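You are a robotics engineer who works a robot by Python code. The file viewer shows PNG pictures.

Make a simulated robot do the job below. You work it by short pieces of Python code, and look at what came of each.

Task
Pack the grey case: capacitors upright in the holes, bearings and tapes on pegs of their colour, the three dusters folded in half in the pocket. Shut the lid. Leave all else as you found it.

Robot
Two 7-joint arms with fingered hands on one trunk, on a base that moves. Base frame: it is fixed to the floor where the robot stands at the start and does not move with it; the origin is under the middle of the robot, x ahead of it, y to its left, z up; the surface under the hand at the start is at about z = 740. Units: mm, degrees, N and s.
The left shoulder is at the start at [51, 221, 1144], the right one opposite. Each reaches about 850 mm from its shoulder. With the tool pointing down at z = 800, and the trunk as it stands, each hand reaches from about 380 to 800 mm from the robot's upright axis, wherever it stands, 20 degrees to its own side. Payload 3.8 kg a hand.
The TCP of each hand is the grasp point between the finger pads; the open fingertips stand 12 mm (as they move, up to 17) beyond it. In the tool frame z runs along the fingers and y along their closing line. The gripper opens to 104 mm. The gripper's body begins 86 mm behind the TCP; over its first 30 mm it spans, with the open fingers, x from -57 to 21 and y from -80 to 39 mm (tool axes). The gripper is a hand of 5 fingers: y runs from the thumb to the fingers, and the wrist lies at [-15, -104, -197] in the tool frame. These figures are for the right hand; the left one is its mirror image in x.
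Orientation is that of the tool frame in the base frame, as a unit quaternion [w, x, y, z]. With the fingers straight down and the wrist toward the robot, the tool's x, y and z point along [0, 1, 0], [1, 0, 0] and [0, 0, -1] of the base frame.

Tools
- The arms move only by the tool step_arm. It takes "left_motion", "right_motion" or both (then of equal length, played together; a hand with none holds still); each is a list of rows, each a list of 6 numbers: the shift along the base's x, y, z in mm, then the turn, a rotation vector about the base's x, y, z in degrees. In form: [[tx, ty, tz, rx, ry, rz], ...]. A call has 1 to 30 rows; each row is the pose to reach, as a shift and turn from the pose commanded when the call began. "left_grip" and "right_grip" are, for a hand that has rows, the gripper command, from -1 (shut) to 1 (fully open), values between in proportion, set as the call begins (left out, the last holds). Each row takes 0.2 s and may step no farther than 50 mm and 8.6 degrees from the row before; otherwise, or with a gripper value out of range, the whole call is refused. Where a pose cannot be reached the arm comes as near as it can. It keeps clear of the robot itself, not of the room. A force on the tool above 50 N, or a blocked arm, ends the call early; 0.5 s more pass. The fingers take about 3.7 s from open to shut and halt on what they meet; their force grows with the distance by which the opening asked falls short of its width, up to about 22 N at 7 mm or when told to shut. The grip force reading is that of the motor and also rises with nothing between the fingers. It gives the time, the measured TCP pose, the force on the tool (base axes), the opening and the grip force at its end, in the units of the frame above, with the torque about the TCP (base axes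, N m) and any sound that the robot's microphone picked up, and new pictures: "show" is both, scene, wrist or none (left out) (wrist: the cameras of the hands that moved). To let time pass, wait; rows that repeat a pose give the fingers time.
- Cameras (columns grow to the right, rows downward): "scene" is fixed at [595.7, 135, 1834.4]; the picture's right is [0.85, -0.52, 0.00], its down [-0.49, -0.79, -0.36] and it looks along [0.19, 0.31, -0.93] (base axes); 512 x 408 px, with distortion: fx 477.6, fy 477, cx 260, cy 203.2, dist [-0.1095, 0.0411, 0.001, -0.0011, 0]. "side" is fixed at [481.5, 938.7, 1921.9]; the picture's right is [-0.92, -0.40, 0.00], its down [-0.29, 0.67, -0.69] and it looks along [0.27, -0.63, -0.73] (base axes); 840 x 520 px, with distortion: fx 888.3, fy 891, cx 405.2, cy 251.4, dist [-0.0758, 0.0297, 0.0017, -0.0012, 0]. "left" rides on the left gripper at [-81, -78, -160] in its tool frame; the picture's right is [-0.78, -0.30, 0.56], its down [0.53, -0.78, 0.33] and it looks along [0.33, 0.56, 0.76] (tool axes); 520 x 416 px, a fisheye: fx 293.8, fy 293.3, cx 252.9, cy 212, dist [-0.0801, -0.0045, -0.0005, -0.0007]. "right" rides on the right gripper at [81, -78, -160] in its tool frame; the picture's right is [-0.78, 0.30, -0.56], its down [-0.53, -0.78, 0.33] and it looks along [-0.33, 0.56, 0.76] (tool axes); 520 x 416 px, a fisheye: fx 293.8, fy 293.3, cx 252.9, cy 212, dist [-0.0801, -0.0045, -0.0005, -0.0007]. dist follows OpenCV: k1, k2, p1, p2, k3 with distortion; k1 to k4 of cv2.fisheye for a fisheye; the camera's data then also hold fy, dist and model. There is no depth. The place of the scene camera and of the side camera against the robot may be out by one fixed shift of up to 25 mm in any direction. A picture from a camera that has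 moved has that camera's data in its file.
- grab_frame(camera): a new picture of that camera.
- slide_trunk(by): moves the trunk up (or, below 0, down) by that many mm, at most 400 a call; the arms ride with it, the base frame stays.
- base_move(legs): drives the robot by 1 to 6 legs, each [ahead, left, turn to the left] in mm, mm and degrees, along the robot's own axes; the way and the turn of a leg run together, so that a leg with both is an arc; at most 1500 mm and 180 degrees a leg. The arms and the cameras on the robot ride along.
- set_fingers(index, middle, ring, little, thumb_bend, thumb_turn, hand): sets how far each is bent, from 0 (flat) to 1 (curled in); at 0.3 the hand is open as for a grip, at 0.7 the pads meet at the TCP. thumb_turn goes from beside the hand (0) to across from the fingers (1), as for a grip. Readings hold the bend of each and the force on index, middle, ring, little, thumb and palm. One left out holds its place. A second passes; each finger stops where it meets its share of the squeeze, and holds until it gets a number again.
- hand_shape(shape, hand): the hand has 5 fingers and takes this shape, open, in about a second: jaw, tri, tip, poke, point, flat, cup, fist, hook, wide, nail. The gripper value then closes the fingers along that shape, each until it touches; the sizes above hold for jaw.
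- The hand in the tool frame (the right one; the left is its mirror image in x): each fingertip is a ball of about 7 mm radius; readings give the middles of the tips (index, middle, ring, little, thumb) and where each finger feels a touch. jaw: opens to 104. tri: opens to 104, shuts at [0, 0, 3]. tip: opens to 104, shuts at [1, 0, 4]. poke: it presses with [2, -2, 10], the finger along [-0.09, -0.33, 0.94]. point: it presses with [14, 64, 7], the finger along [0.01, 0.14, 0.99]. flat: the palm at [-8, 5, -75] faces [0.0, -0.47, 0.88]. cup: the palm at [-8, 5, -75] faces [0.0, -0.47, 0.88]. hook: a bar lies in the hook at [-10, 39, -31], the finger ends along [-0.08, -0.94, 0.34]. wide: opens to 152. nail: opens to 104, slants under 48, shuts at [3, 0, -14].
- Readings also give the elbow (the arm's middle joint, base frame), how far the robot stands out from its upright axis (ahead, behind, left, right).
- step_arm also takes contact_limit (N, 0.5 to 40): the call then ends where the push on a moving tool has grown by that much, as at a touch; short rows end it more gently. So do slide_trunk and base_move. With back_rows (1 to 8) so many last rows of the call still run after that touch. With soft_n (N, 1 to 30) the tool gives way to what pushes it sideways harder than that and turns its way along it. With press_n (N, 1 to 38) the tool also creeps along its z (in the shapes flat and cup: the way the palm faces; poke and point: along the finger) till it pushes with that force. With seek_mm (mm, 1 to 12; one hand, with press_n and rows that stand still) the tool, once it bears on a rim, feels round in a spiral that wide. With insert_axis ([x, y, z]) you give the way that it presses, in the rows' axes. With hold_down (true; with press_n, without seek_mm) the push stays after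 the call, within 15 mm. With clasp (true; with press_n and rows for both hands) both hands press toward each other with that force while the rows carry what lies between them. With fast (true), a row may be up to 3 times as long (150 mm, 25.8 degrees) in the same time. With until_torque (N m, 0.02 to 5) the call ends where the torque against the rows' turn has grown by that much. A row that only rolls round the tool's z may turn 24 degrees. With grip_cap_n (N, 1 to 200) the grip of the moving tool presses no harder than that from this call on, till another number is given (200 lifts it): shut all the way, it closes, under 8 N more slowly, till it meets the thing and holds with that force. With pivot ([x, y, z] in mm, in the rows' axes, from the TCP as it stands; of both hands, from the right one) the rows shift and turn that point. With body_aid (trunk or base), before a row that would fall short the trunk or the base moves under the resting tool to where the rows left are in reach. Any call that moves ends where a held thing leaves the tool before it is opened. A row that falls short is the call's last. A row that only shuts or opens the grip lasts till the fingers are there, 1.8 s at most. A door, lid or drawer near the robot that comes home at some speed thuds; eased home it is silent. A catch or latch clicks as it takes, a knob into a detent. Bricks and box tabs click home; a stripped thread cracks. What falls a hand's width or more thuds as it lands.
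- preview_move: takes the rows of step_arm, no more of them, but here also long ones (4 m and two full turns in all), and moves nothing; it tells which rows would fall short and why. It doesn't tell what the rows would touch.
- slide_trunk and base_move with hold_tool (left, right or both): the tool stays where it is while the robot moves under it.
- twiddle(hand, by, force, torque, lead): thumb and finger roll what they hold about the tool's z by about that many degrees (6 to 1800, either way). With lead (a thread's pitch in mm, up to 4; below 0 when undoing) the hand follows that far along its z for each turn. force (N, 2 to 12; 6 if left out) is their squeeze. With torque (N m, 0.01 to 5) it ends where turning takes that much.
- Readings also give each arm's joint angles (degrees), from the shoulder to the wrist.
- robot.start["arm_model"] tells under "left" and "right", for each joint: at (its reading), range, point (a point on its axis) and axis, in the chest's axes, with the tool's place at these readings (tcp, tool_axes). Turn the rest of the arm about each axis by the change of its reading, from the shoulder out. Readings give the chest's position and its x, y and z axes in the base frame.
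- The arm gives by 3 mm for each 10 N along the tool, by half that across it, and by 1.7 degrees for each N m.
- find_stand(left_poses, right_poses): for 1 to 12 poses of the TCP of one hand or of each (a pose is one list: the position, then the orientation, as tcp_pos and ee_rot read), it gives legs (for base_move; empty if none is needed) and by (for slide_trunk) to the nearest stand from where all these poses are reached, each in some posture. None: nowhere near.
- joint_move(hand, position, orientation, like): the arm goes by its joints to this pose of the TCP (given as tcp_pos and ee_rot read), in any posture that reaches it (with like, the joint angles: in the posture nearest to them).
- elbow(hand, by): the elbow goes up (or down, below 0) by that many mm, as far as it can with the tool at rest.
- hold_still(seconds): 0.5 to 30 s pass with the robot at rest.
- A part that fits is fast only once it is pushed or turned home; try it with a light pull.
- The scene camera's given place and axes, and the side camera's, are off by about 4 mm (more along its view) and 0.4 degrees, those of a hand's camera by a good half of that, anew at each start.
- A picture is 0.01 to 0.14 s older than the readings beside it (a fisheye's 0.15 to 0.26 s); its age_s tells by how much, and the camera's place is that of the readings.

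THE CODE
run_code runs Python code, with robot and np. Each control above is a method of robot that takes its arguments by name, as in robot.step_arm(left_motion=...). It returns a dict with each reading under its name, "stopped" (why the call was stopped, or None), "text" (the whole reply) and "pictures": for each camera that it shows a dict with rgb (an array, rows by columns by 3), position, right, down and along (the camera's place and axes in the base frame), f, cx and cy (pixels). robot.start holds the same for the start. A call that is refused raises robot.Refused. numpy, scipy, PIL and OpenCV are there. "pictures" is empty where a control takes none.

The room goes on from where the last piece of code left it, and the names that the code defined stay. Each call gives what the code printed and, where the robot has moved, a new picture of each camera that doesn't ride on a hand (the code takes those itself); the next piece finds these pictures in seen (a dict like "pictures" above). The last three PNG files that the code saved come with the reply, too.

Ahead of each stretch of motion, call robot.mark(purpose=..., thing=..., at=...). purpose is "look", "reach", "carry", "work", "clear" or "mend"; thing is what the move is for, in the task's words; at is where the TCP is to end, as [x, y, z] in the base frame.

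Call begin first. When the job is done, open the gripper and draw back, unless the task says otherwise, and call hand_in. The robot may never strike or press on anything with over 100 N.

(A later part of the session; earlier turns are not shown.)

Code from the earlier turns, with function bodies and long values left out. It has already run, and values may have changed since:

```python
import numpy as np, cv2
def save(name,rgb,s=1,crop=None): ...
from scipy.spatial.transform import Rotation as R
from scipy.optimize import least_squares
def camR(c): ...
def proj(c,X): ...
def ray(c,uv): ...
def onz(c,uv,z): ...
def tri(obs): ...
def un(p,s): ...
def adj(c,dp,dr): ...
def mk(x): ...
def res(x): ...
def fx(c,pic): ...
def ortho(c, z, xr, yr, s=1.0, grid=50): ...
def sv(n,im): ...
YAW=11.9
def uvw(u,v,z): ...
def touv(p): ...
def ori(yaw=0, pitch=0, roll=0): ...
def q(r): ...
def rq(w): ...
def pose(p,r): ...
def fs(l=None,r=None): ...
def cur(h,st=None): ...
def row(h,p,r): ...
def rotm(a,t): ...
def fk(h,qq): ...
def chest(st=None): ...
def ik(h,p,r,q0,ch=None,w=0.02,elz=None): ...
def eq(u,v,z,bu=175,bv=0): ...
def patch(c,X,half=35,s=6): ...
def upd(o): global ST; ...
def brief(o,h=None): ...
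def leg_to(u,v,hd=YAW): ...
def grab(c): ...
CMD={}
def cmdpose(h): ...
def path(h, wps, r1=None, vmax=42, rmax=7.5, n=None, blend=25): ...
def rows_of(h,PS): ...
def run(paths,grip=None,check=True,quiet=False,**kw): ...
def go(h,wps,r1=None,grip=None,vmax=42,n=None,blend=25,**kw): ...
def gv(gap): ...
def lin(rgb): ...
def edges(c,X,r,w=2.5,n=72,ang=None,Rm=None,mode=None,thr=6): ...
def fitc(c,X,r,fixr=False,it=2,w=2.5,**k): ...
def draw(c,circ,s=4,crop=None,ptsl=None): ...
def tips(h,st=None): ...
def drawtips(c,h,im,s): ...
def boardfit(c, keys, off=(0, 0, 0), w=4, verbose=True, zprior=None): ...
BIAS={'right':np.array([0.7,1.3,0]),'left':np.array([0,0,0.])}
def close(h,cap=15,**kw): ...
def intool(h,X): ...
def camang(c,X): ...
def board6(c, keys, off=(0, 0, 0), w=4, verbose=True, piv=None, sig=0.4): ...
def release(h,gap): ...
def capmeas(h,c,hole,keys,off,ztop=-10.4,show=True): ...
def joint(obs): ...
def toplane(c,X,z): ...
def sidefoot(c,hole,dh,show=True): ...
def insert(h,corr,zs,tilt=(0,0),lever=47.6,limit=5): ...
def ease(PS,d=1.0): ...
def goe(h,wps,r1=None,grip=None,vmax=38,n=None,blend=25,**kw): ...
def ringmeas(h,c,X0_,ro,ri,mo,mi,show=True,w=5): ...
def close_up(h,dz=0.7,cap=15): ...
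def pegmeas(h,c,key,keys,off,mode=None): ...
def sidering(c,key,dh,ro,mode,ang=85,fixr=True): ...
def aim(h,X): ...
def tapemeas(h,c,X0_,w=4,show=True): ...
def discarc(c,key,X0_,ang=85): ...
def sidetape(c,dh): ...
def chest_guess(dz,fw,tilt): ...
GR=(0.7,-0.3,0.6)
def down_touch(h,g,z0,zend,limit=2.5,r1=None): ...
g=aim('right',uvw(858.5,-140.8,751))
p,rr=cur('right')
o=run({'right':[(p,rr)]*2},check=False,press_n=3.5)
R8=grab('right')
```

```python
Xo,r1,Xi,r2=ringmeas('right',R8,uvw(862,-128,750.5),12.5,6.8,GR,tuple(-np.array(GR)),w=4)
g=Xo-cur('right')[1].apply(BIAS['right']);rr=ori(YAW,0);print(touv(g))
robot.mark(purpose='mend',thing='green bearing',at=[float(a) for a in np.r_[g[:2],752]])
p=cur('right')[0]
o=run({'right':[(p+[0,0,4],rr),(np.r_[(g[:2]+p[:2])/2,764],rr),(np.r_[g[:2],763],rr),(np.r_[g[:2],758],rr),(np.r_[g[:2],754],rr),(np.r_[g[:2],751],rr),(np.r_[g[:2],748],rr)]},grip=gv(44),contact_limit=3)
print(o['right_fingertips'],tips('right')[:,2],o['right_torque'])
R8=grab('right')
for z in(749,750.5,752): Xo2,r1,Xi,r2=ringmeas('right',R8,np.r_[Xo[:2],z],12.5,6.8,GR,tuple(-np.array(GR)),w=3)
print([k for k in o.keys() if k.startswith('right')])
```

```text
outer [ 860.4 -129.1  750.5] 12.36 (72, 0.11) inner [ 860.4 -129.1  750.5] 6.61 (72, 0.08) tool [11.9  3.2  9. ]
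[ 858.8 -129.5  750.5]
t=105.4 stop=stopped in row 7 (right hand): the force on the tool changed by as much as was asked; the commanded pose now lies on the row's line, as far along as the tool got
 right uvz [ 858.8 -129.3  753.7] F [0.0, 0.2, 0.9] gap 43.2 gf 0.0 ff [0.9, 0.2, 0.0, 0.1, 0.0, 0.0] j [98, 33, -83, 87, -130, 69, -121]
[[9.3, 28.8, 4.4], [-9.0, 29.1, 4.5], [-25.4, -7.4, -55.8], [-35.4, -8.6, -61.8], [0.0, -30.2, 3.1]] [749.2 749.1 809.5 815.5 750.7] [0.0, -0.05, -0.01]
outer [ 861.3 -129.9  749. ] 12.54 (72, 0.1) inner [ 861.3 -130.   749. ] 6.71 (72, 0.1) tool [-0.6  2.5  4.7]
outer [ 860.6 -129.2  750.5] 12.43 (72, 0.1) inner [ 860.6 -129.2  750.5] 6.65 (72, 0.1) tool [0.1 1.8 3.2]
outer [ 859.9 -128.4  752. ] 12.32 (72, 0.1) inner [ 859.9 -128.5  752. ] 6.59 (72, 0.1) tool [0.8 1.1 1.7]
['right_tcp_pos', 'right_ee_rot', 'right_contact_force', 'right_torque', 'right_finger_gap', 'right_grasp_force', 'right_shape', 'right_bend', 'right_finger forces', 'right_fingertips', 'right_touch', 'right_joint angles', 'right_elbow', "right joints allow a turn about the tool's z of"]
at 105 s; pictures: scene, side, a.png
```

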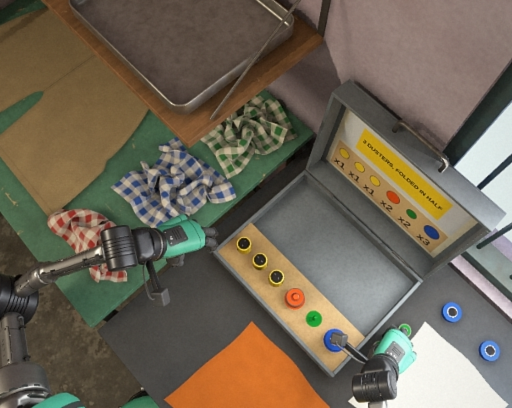

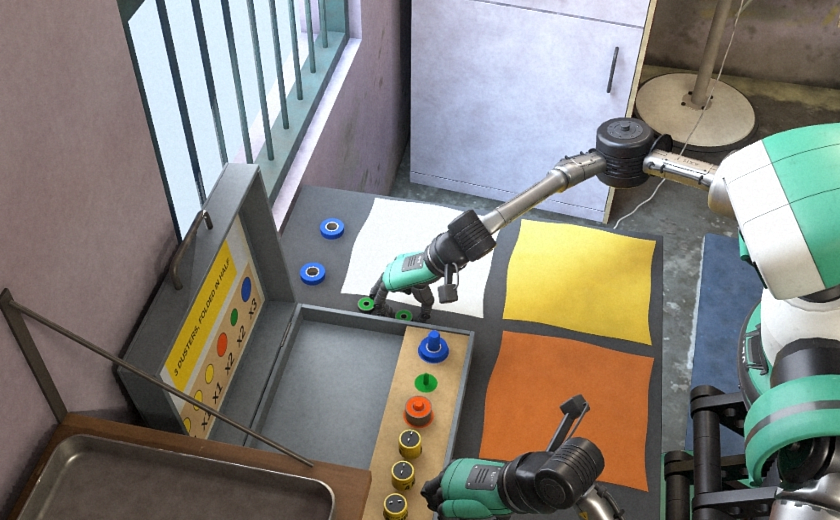

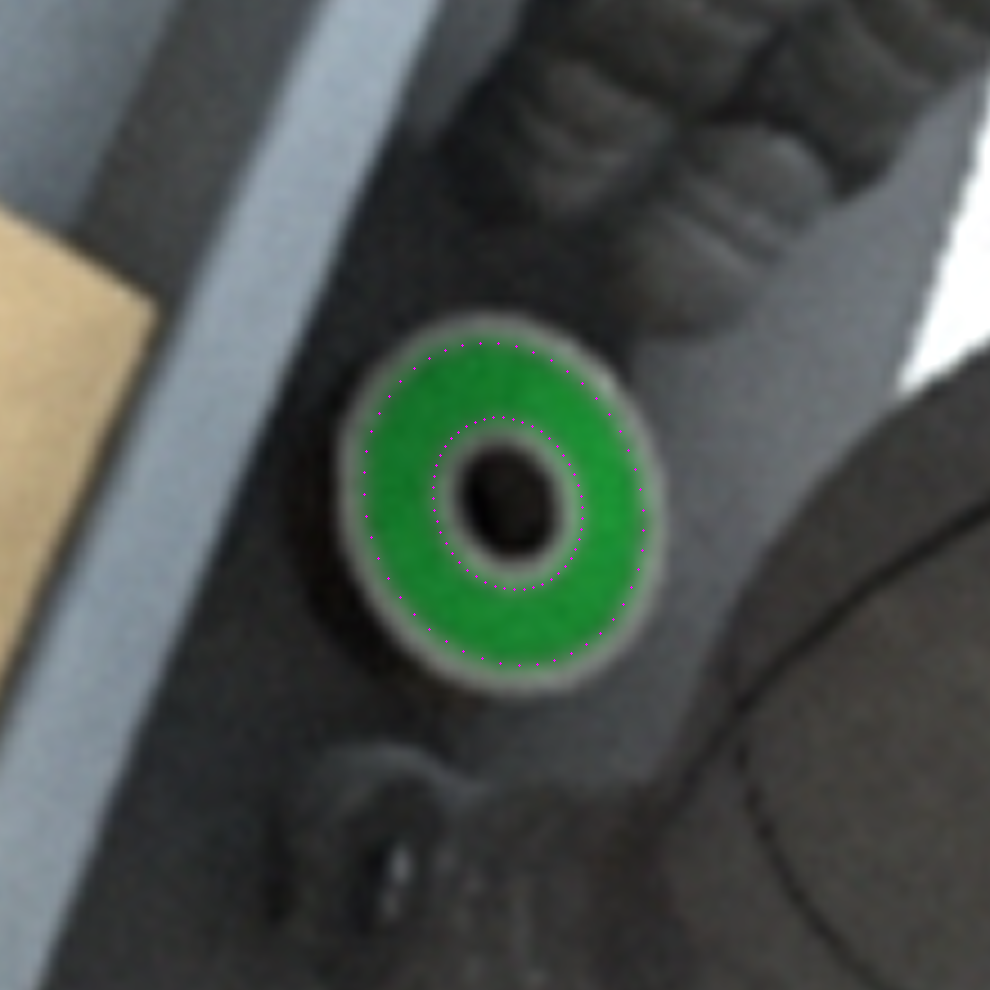

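```python
p,rr=cur('right');CMD.clear()
o=run({'right':[(p,rr)]*3},check=False,press_n=5);print(tips('right')[:,2])
p,rr=cur('right')
o=run({'right':[(p,rr)]},grip=-1,check=False,press_n=5,grip_cap_n=10);print(o['right_fingertips'],tips('right')[:,2],o['right_touch'])
R8=grab('right')
Xo2,r1,Xi,r2=ringmeas('right',R8,np.r_[Xo[:2],750.5],12.5,6.8,GR,tuple(-np.array(GR)),w=3)
```

```text
t=106.3 stop=None
 right uvz [ 859.2 -129.3  753.4] F [0.3, -0.3, 3.9] gap 44.4 gf 0.1 ff [2.9, 1.0, 0.0, 0.0, 0.0, 0.1] j [97, 33, -83, 87, -130, 69, -121]
[749.  748.8 809.2 815.2 750.3]
t=109.0 stop=None
 right uvz [ 859.1 -129.6  754.1] F [2.9, 0.7, 4.9] gap 21.6 gf 10.0 ff [9.3, 4.4, 0.0, 0.0, 9.1, 0.0] j [98, 33, -83, 87, -131, 69, -121]
[[9.1, 15.8, 4.4], [-9.5, 16.4, 2.4], [-24.7, -7.3, -60.9], [-35.8, -7.8, -66.0], [0.0, -20.8, 2.7]] [749.7 751.8 815.  820.1 751.3] [[7.0, 13.6, 7.5], [-6.6, 10.8, 2.8], None, None, [0.1, -16.5, 3.8]]
outer [ 859.2 -128.7  750.5] 12.36 (58, 0.17) inner [ 859.2 -128.7  750.5] 6.63 (72, 0.11) tool [1.  0.  3.6]
at 109 s; pictures: scene, side, a.png
```

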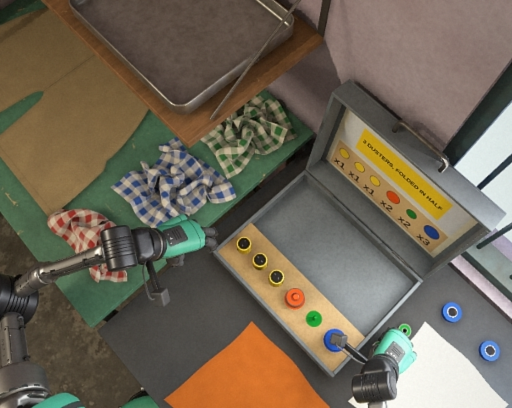

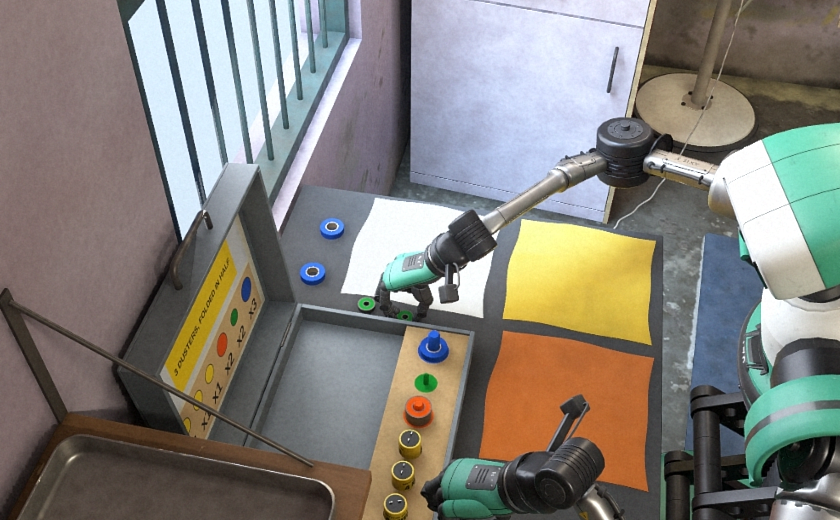

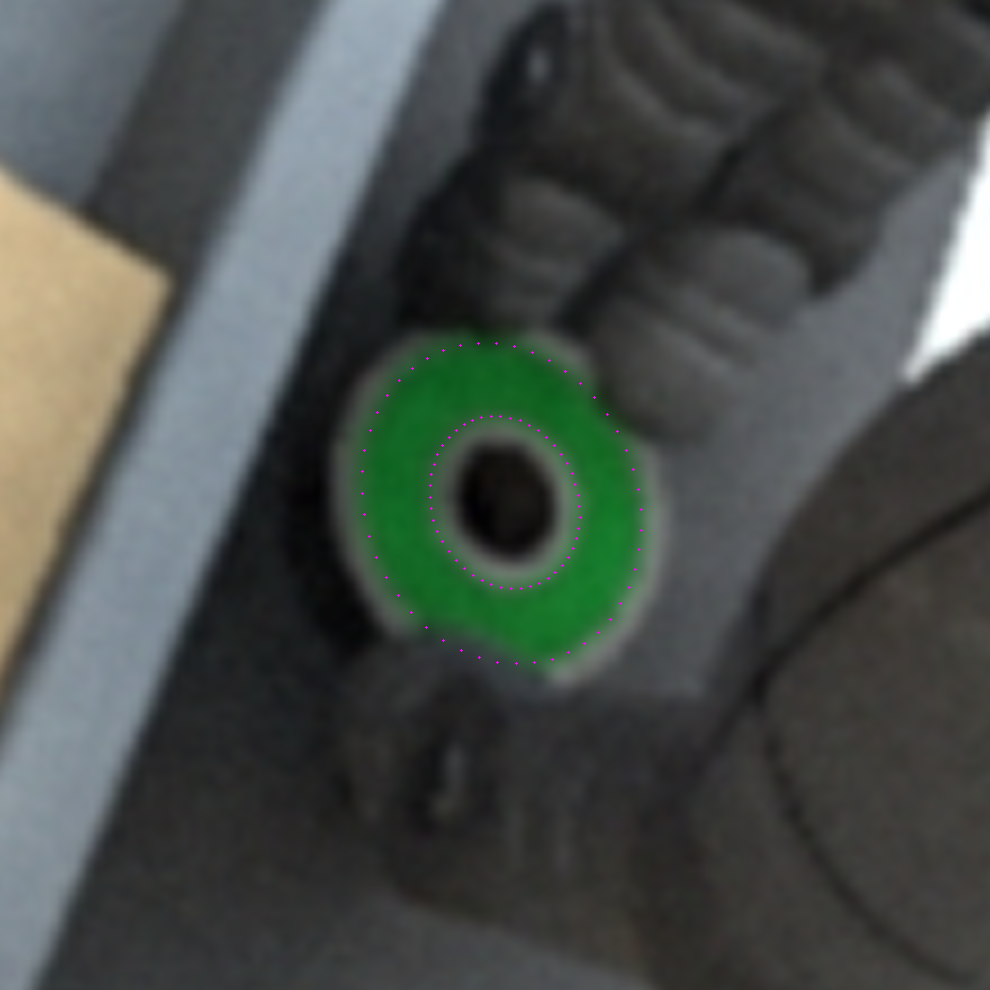

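```python
robot.mark(purpose='carry',thing='green bearing',at=[float(a) for a in uvw(796,13,790)])
p,rr=cur('right');CMD.clear()
o=run({'right':[(p+[0,0,d],rr) for d in(3,7,10,11)]},grip_cap_n=7)
print(o['right_fingertips'],o['right_touch'])
R8=grab('right');p,rr=cur('right')
def ring3d(h,c,X0_,radii,modes,w=3,n0=(0,0)):
    x=np.r_[X0_,n0]
    for it in range(4):
        Rm=R.from_rotvec(np.radians([x[3],x[4],0])).as_matrix()
        Es=[edges(c,x[:3],r,w=w if it<2 else 1.5,mode=m,Rm=Rm) for r,m in zip(radii,modes)]
        def f(x):
            n=R.from_rotvec(np.radians([x[3],x[4],0])).apply([0,0,1]);o_=np.array(c['position']);rs=[]
            for E,r in zip(Es,radii):
                v=ray(c,E);Pw=o_+v*(((x[:3]-o_)@n)/(v@n))[:,None];rs.append(np.linalg.norm(Pw-x[:3],axis=1)-r)
            rs.append([0.15*(x[2]-X0_[2]),0.01*x[3],0.01*x[4]]);return np.concatenate(rs)
        s=least_squares(f,x,loss='cauchy',f_scale=0.2);x=s.x
    n=R.from_rotvec(np.radians([x[3],x[4],0])).apply([0,0,1])
    print('ring',touv(x[:3]),'tool',intool(h,x[:3]),'normal leans (u,v) deg',np.degrees(touv(n)[:2]),'good',int((np.abs(s.fun)<0.4).sum()))
    uv=proj(c,x[:3])[0].astype(int);Rm=R.from_rotvec(np.radians([x[3],x[4],0])).as_matrix();t=np.linspace(0,6.28,60)
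    pl=np.vstack([proj(c,x[:3]+(r*np.stack([np.cos(t),np.sin(t),0*t],1))@Rm.T) for r in radii])
    sv('a.png',draw(c,[],9,(uv[0]-50,uv[1]-50,uv[0]+50,uv[1]+50),ptsl=pl))
    return x[:3],n
GM=[GR,tuple(-np.array(GR))]
X,n=ring3d('right',R8,p+rr.apply([1,0,3.6]),[12.4,6.65],GM)
```

```text
t=110.2 stop=None
 right uvz [ 858.  -129.3  762.3] F [0.1, 0.0, -0.2] gap 15.0 gf 7.0 ff [3.9, 1.6, 0.0, 0.0, 6.0, 0.0] j [98, 33, -82, 87, -130, 70, -122]
[[9.7, 10.8, 3.5], [-8.7, 12.2, 2.7], [-24.7, -4.9, -64.8], [-37.1, -6.1, -70.2], [-1.3, -18.3, 3.5]] [[6.6, 7.1, 4.8], [-5.0, 8.1, 7.2], None, None, [-5.9, -18.7, 11.0]]
ring [ 853.4 -128.9  756.3] tool [ 0.5 -4.6  6. ] normal leans (u,v) deg [-14.9   1. ] good 104
at 110 s; pictures: scene, side, a.png
```

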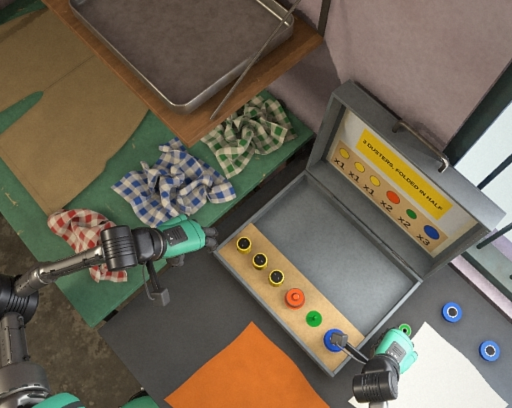

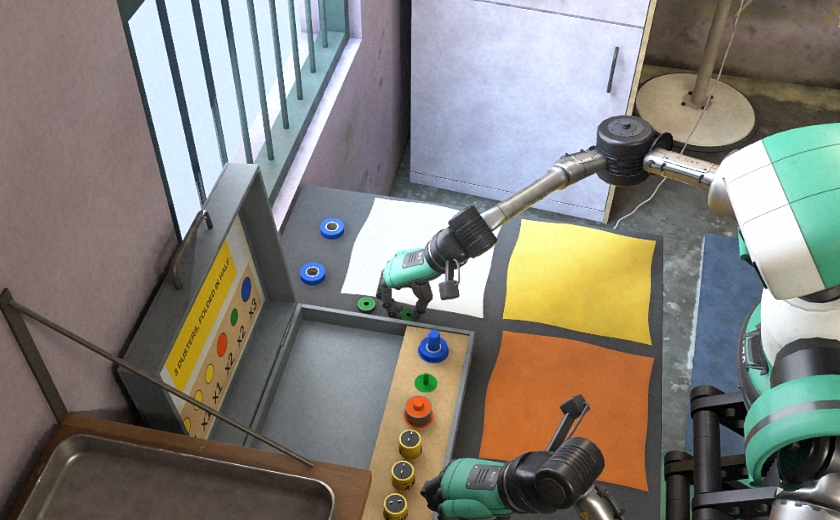

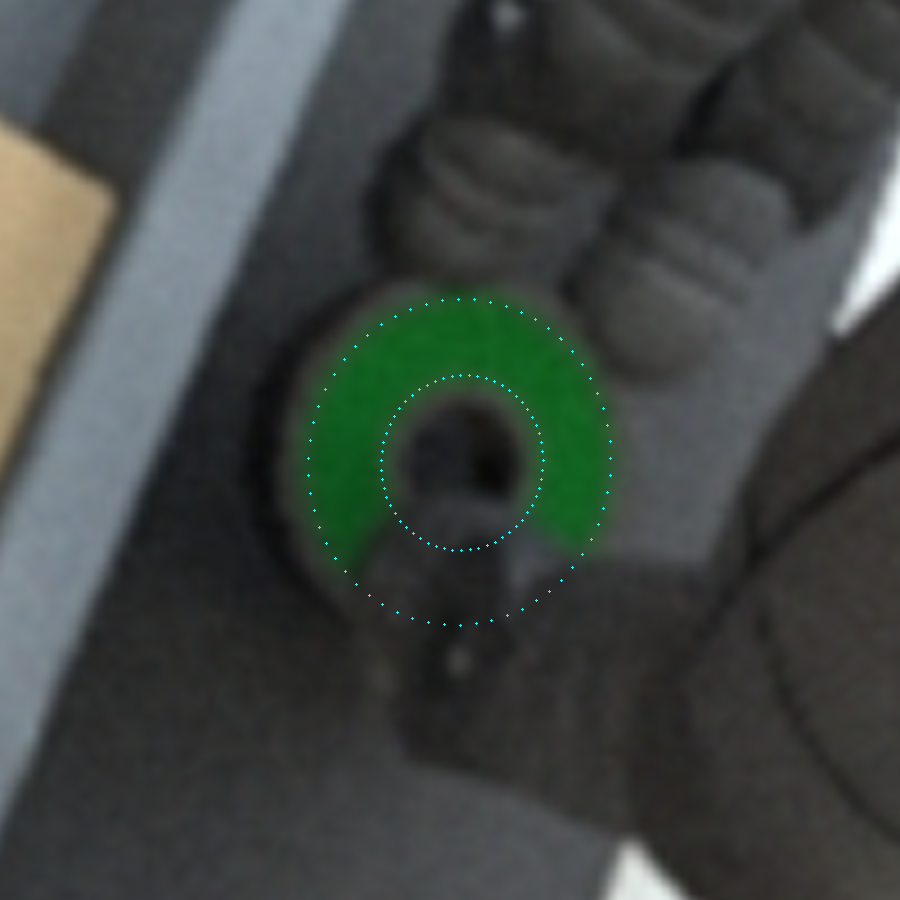

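```python
robot.mark(purpose='mend',thing='green bearing',at=[float(a) for a in uvw(857,-130,758)])
p,rr=cmdpose('right')
o=run({'right':[(p+[0,0,-3],rr),(p+[0,0,-5],rr)]},grip=gv(40),check=False)
o=run({'right':[(p+[0,0,5],rr),(p+[0,0,22],rr)]},check=False)
o=upd(robot.hand_shape(shape='nail',hand='right'));print(o['right_fingertips'],o['right_finger_gap'])
o=run({'right':[cmdpose('right')]},grip=gv(41),check=False);print(o['right_fingertips'],o['right_finger_gap'])
R8=grab('right');save('right.png',R8['rgb'],5,(160,160,360,360))
Xo,r1,Xi,r2=ringmeas('right',R8,uvw(855,-129,750.5),12.5,6.8,GR,tuple(-np.array(GR)),w=5)
```

```text
t=111.1 stop=None
 right uvz [ 859.  -129.3  758. ] F [-0.1, -0.2, 0.2] gap 37.7 gf 0.0 ff [0.0, 0.0, 0.0, 0.0, 0.1, 0.0] j [98, 33, -83, 87, -130, 70, -122]
t=112.1 stop=None
 right uvz [ 857.7 -129.1  784.4] F [-0.4, -0.3, -0.1] gap 39.6 gf 0.1 ff [0.0, 0.1, 0.0, 0.1, 0.0, 0.1] j [100, 34, -81, 88, -128, 72, -123]
[[-0.6, 57.9, 1.8], [-8.7, -3.8, -44.8], [-25.4, -6.2, -54.8], [-36.1, -7.4, -62.2], [-0.1, -58.6, 2.4]] 92.2
t=115.4 stop=None
 right uvz [ 858.7 -129.3  784.6] F [-0.1, -0.3, -0.3] gap 40.7 gf 0.1 ff [0.1, 0.0, 0.0, 0.0, 0.0, 0.0] j [100, 33, -81, 88, -128, 72, -123]
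[[1.4, 27.0, -13.6], [-8.9, -3.7, -46.7], [-25.4, -6.2, -54.8], [-36.1, -7.4, -62.2], [2.7, -28.6, -15.5]] 40.7
outer [ 857.2 -129.4  750.5] 12.41 (72, 0.1) inner [ 857.2 -129.5  750.5] 6.74 (72, 0.1) tool [ 0.  -1.4 34.1]
at 115 s; pictures: scene, side, right.png, a.png
```

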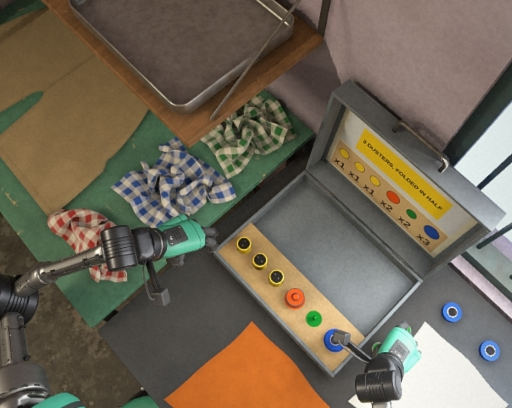

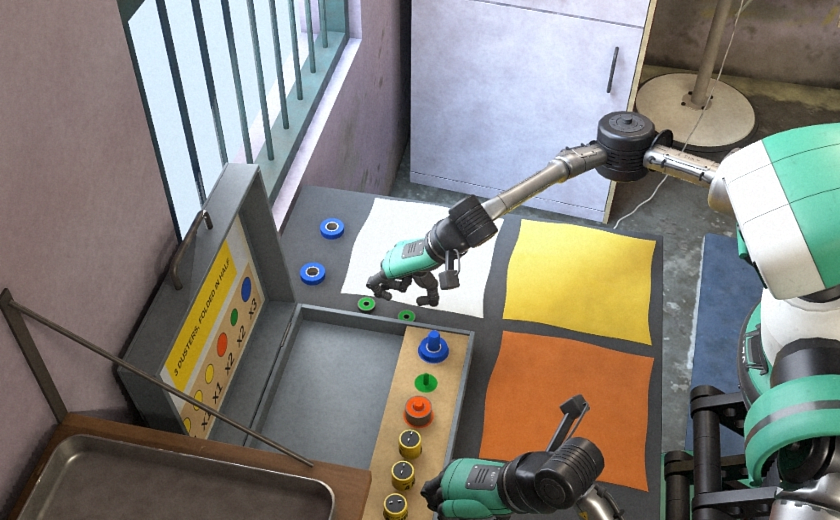

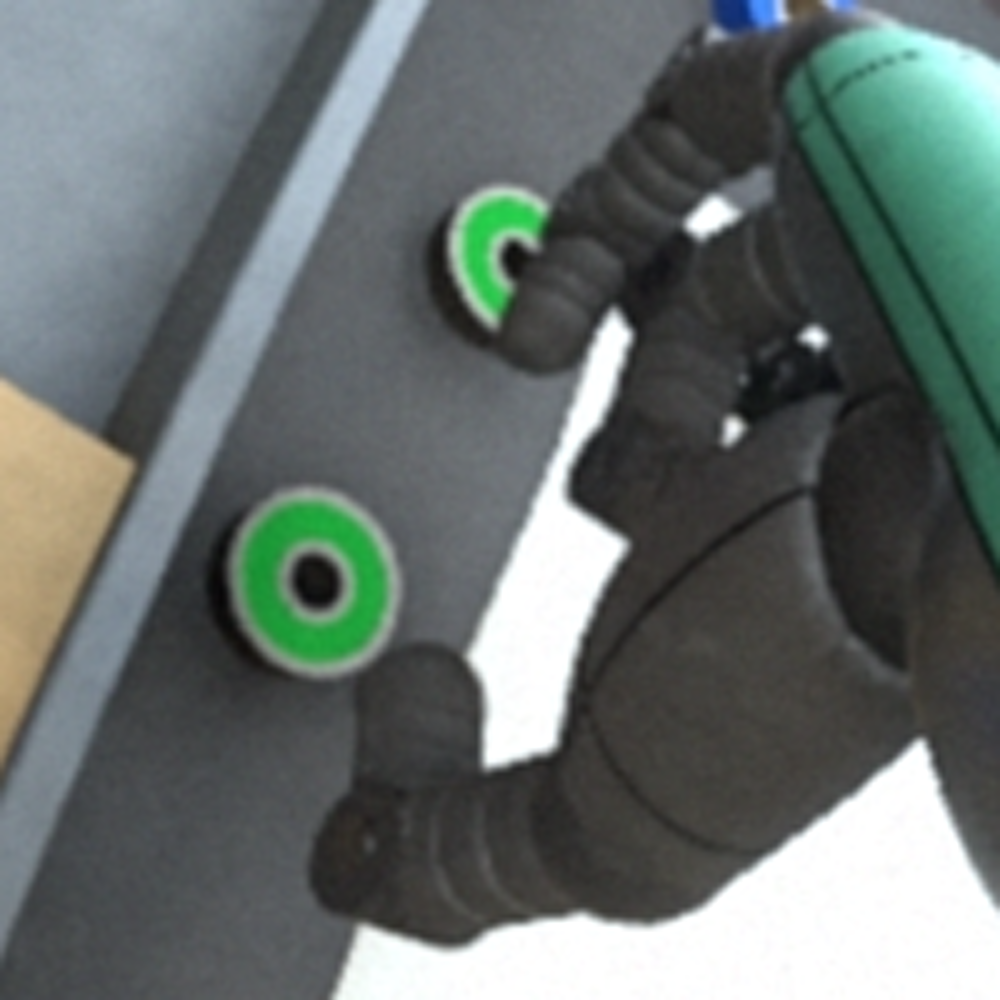

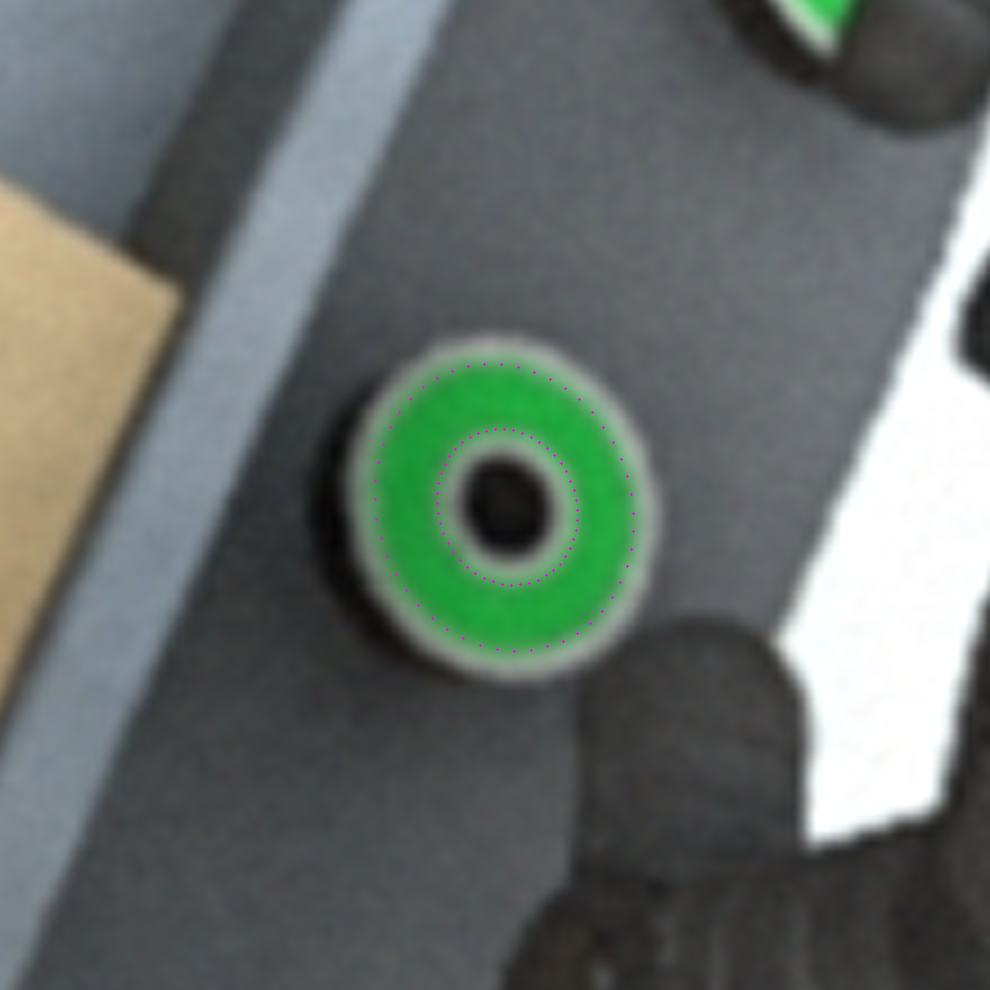

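```python
NB=np.array([3.0,0.8,0])
p,rr=cmdpose('right');pm=cur('right')[0];d=p-pm;d[2]=0
g=Xo-rr.apply(NB)+0.5*d;print(touv(g))
robot.mark(purpose='reach',thing='green bearing',at=[float(a) for a in np.r_[g[:2],738]])
o=run({'right':[(np.r_[g[:2],z],rr) for z in(770,756,748,743,739,735,731)]},contact_limit=3)
print(o['right_fingertips'],tips('right')[:,2],o['right_touch'],o['right_torque'])
R8=grab('right');save('right.png',R8['rgb'],5,(160,160,360,360))
Xo2,r1,Xi,r2=ringmeas('right',R8,Xo,12.5,6.8,GR,tuple(-np.array(GR)),w=3)
S9=grab('side');save('b.png',S9['rgb'],10,(360,270,450,335))
```

```text
[ 856.6 -132.6  750.5]
t=118.4 stop=stopped in row 7 (right hand): the force on the tool changed by as much as was asked; the commanded pose now lies on the row's line, as far along as the tool got
 right uvz [ 857.  -132.3  735.5] F [0.3, 0.3, 0.8] gap 41.6 gf 0.1 ff [0.5, 0.0, 0.0, 0.0, 0.1, 0.1] j [96, 34, -84, 87, -132, 68, -121]
[[2.2, 27.4, -14.1], [-8.9, -3.7, -46.7], [-25.4, -6.2, -54.8], [-36.1, -7.4, -62.2], [0.3, -28.0, -15.0]] [749.5 782.2 790.4 797.9 750.6] [[5.4, 25.5, -6.0], None, None, None, None] [-0.04, -0.01, -0.02]
outer [ 856.  -129.5  750.5] 12.4 (72, 0.15) inner [ 856.  -129.5  750.5] 6.67 (72, 0.17) tool [  2.7  -1.1 -15. ]
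at 118 s; pictures: scene, side, right.png, a.png, b.png
```

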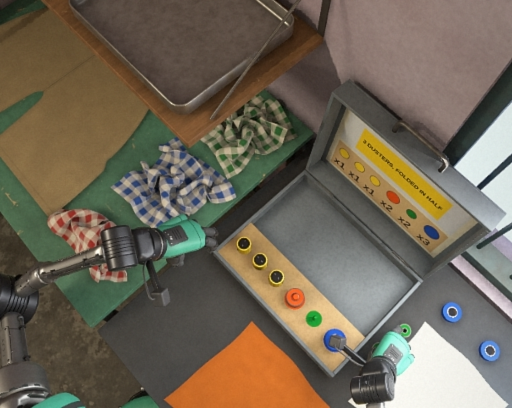

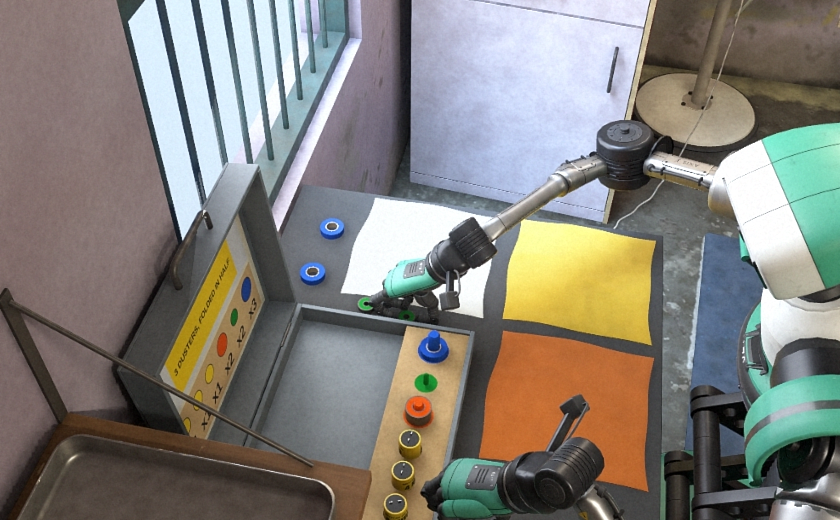

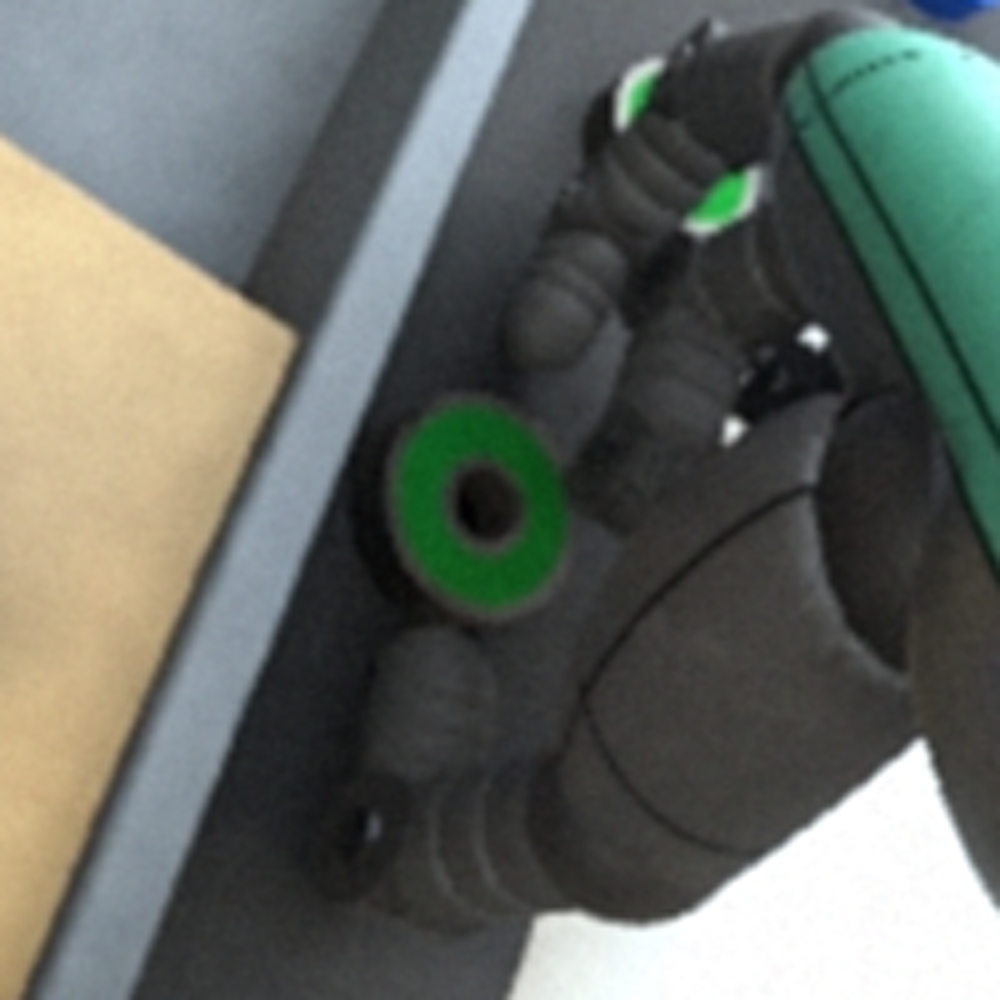

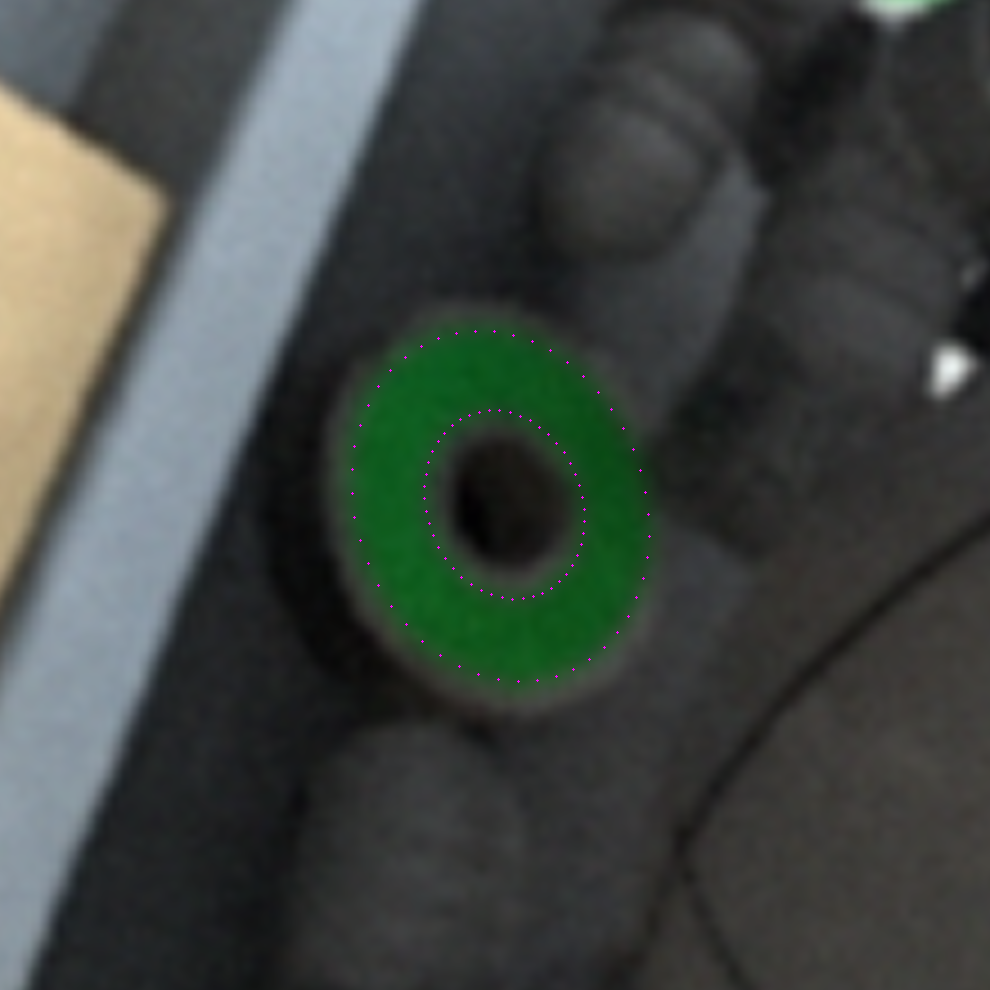

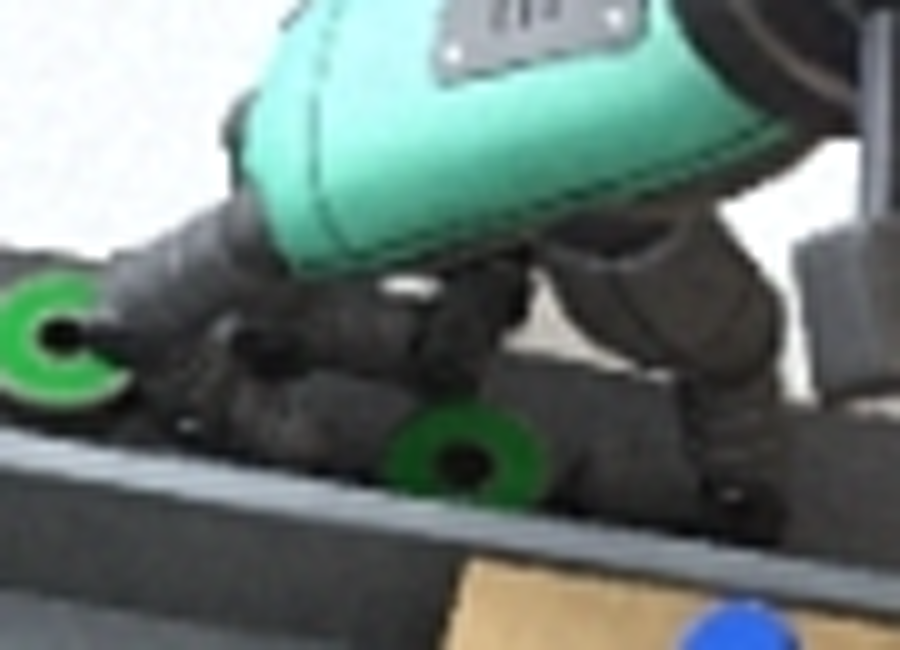

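```python
p,rr=cur('right');CMD.clear()
o=run({'right':[(p,rr)]},grip=-1,check=False,press_n=3,grip_cap_n=5);print(o['right_fingertips'],tips('right')[:,2],o['right_touch'])
robot.mark(purpose='carry',thing='green bearing',at=[float(a) for a in uvw(796,10,772)])
p,rr=cur('right');CMD.clear()
o=run({'right':[(p+[0,0,d],rr) for d in(5,12,19,20)]})
print(o['right_fingertips'],o['right_touch'])
R8=grab('right');p,rr=cur('right');save('right.png',R8['rgb'],5,(160,160,360,360))
X,n=ring3d('right',R8,p+rr.apply([2.7,0,-15]),[12.4,6.65],GM)
```

```text
t=120.3 stop=None
 right uvz [ 855.6 -132.4  735. ] F [-1.2, -0.7, 3.4] gap 24.4 gf 4.9 ff [7.4, 0.1, 0.0, 0.0, 7.3, 0.1] j [96, 34, -84, 87, -132, 67, -120]
[[2.1, 19.5, -14.0], [-9.3, -4.4, -54.1], [-25.6, -6.5, -62.1], [-35.7, -7.6, -66.9], [2.9, -20.5, -14.8]] [749.  789.1 797.1 802.  749.8] [[2.4, 13.4, -11.2], None, None, None, [1.7, -15.6, -13.8]]
t=121.6 stop=None
 right uvz [ 856.5 -132.   753.8] F [0.2, -0.1, 0.1] gap 23.7 gf 4.9 ff [5.3, 0.0, 0.0, 0.0, 5.5, 0.0] j [98, 34, -83, 88, -130, 69, -121]
[[1.8, 19.1, -13.6], [-9.2, -2.8, -57.1], [-25.4, -5.2, -63.4], [-36.6, -5.9, -69.6], [2.9, -20.5, -14.8]] [[2.0, 13.6, -13.1], None, None, None, [1.8, -14.6, -14.4]]
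ring [ 857.2 -128.7  768.5] tool [  3.2   0.7 -14.8] normal leans (u,v) deg [0.1 0.6] good 130
at 122 s; pictures: scene, side, right.png, a.png
```

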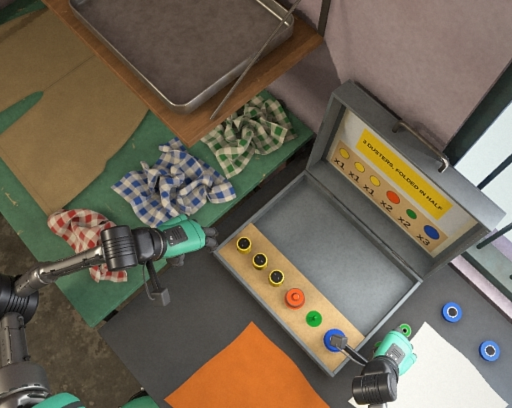

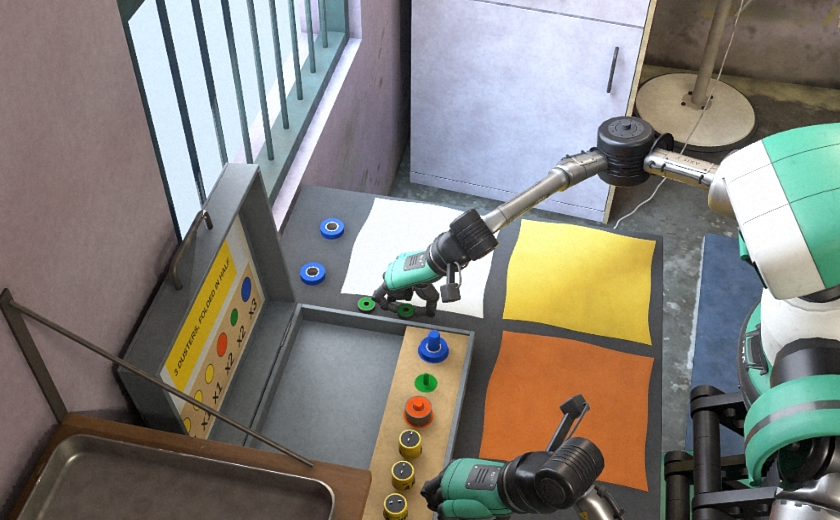

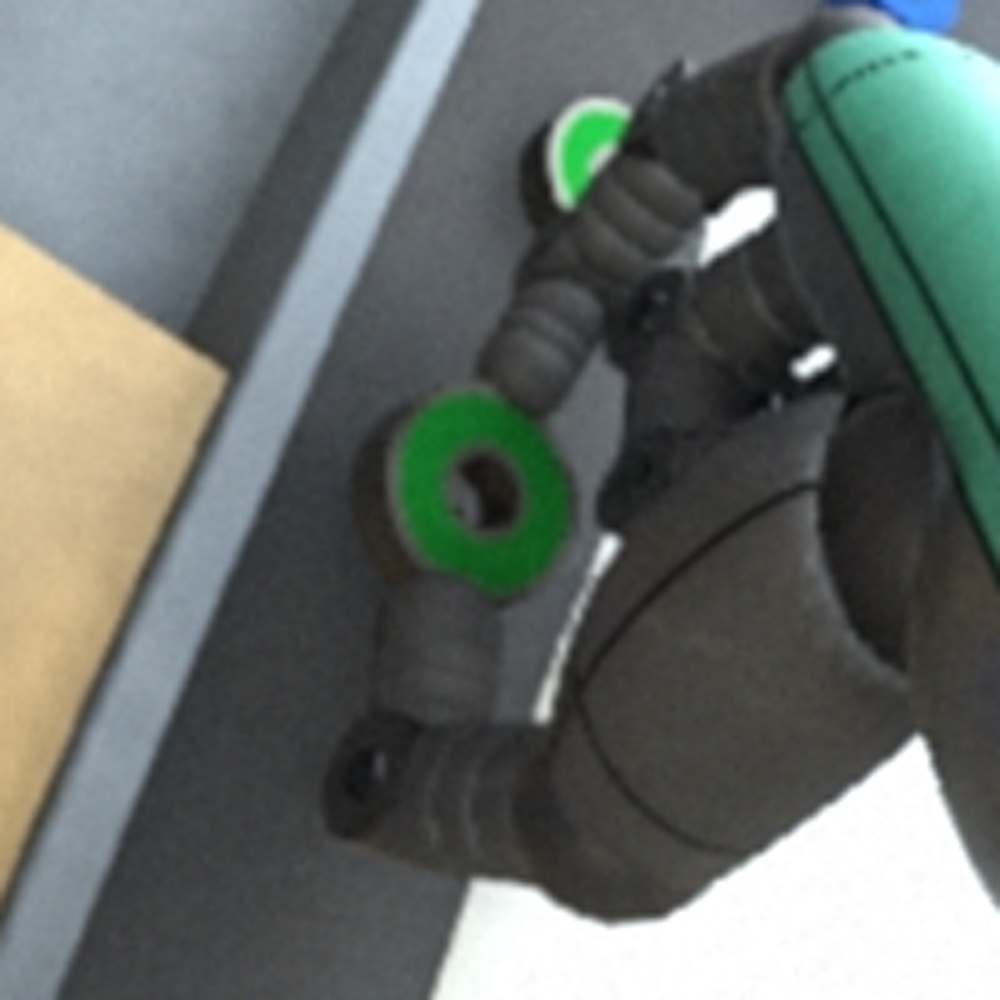

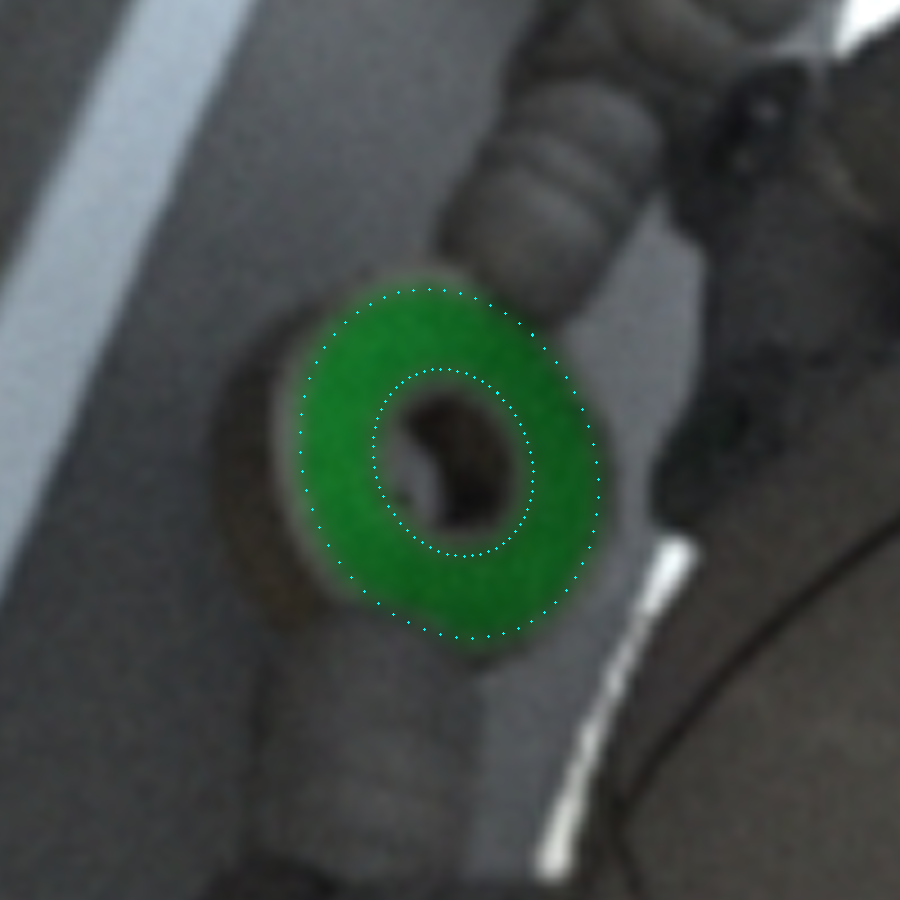

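```python
rr=ori(YAW+15);tg=uvw(797.3,13,800)-rr.apply([3.2,0.7,0]);pu=touv(cur('right')[0])
o=goe('right',[uvw(pu[0],pu[1],836),np.r_[tg[:2],836],np.r_[tg[:2],800]],rr,vmax=32,blend=30)
R9=grab('right');S9=grab('side');save('right.png',R9['rgb'],2.5)
p,rr=cur('right')
X,n=ring3d('right',R9,p+rr.apply([3.2,0.7,-14.8]),[12.4,6.65],GM)
X3=discarc(R9,'dG',uvw(797.5,13,777))
save('b.png',S9['rgb'],12,(390,335,460,410))
```

```text
t=123.8 stop=None
 right uvz [797.8  10.  798.8] F [0.4, 0.0, 0.2] gap 23.7 gf 5.0 ff [5.4, 0.0, 0.1, 0.0, 5.4, 0.0] j [102, 21, -83, 91, -127, 74, -122]
ring [799.6  12.3 811. ] tool [  1.7   2.4 -12.2] normal leans (u,v) deg [-1.   1.7] good 88
disc arc [795.7  17.1 777. ] (50, 0.12)
at 124 s; pictures: scene, side, right.png, a.png, b.png
```

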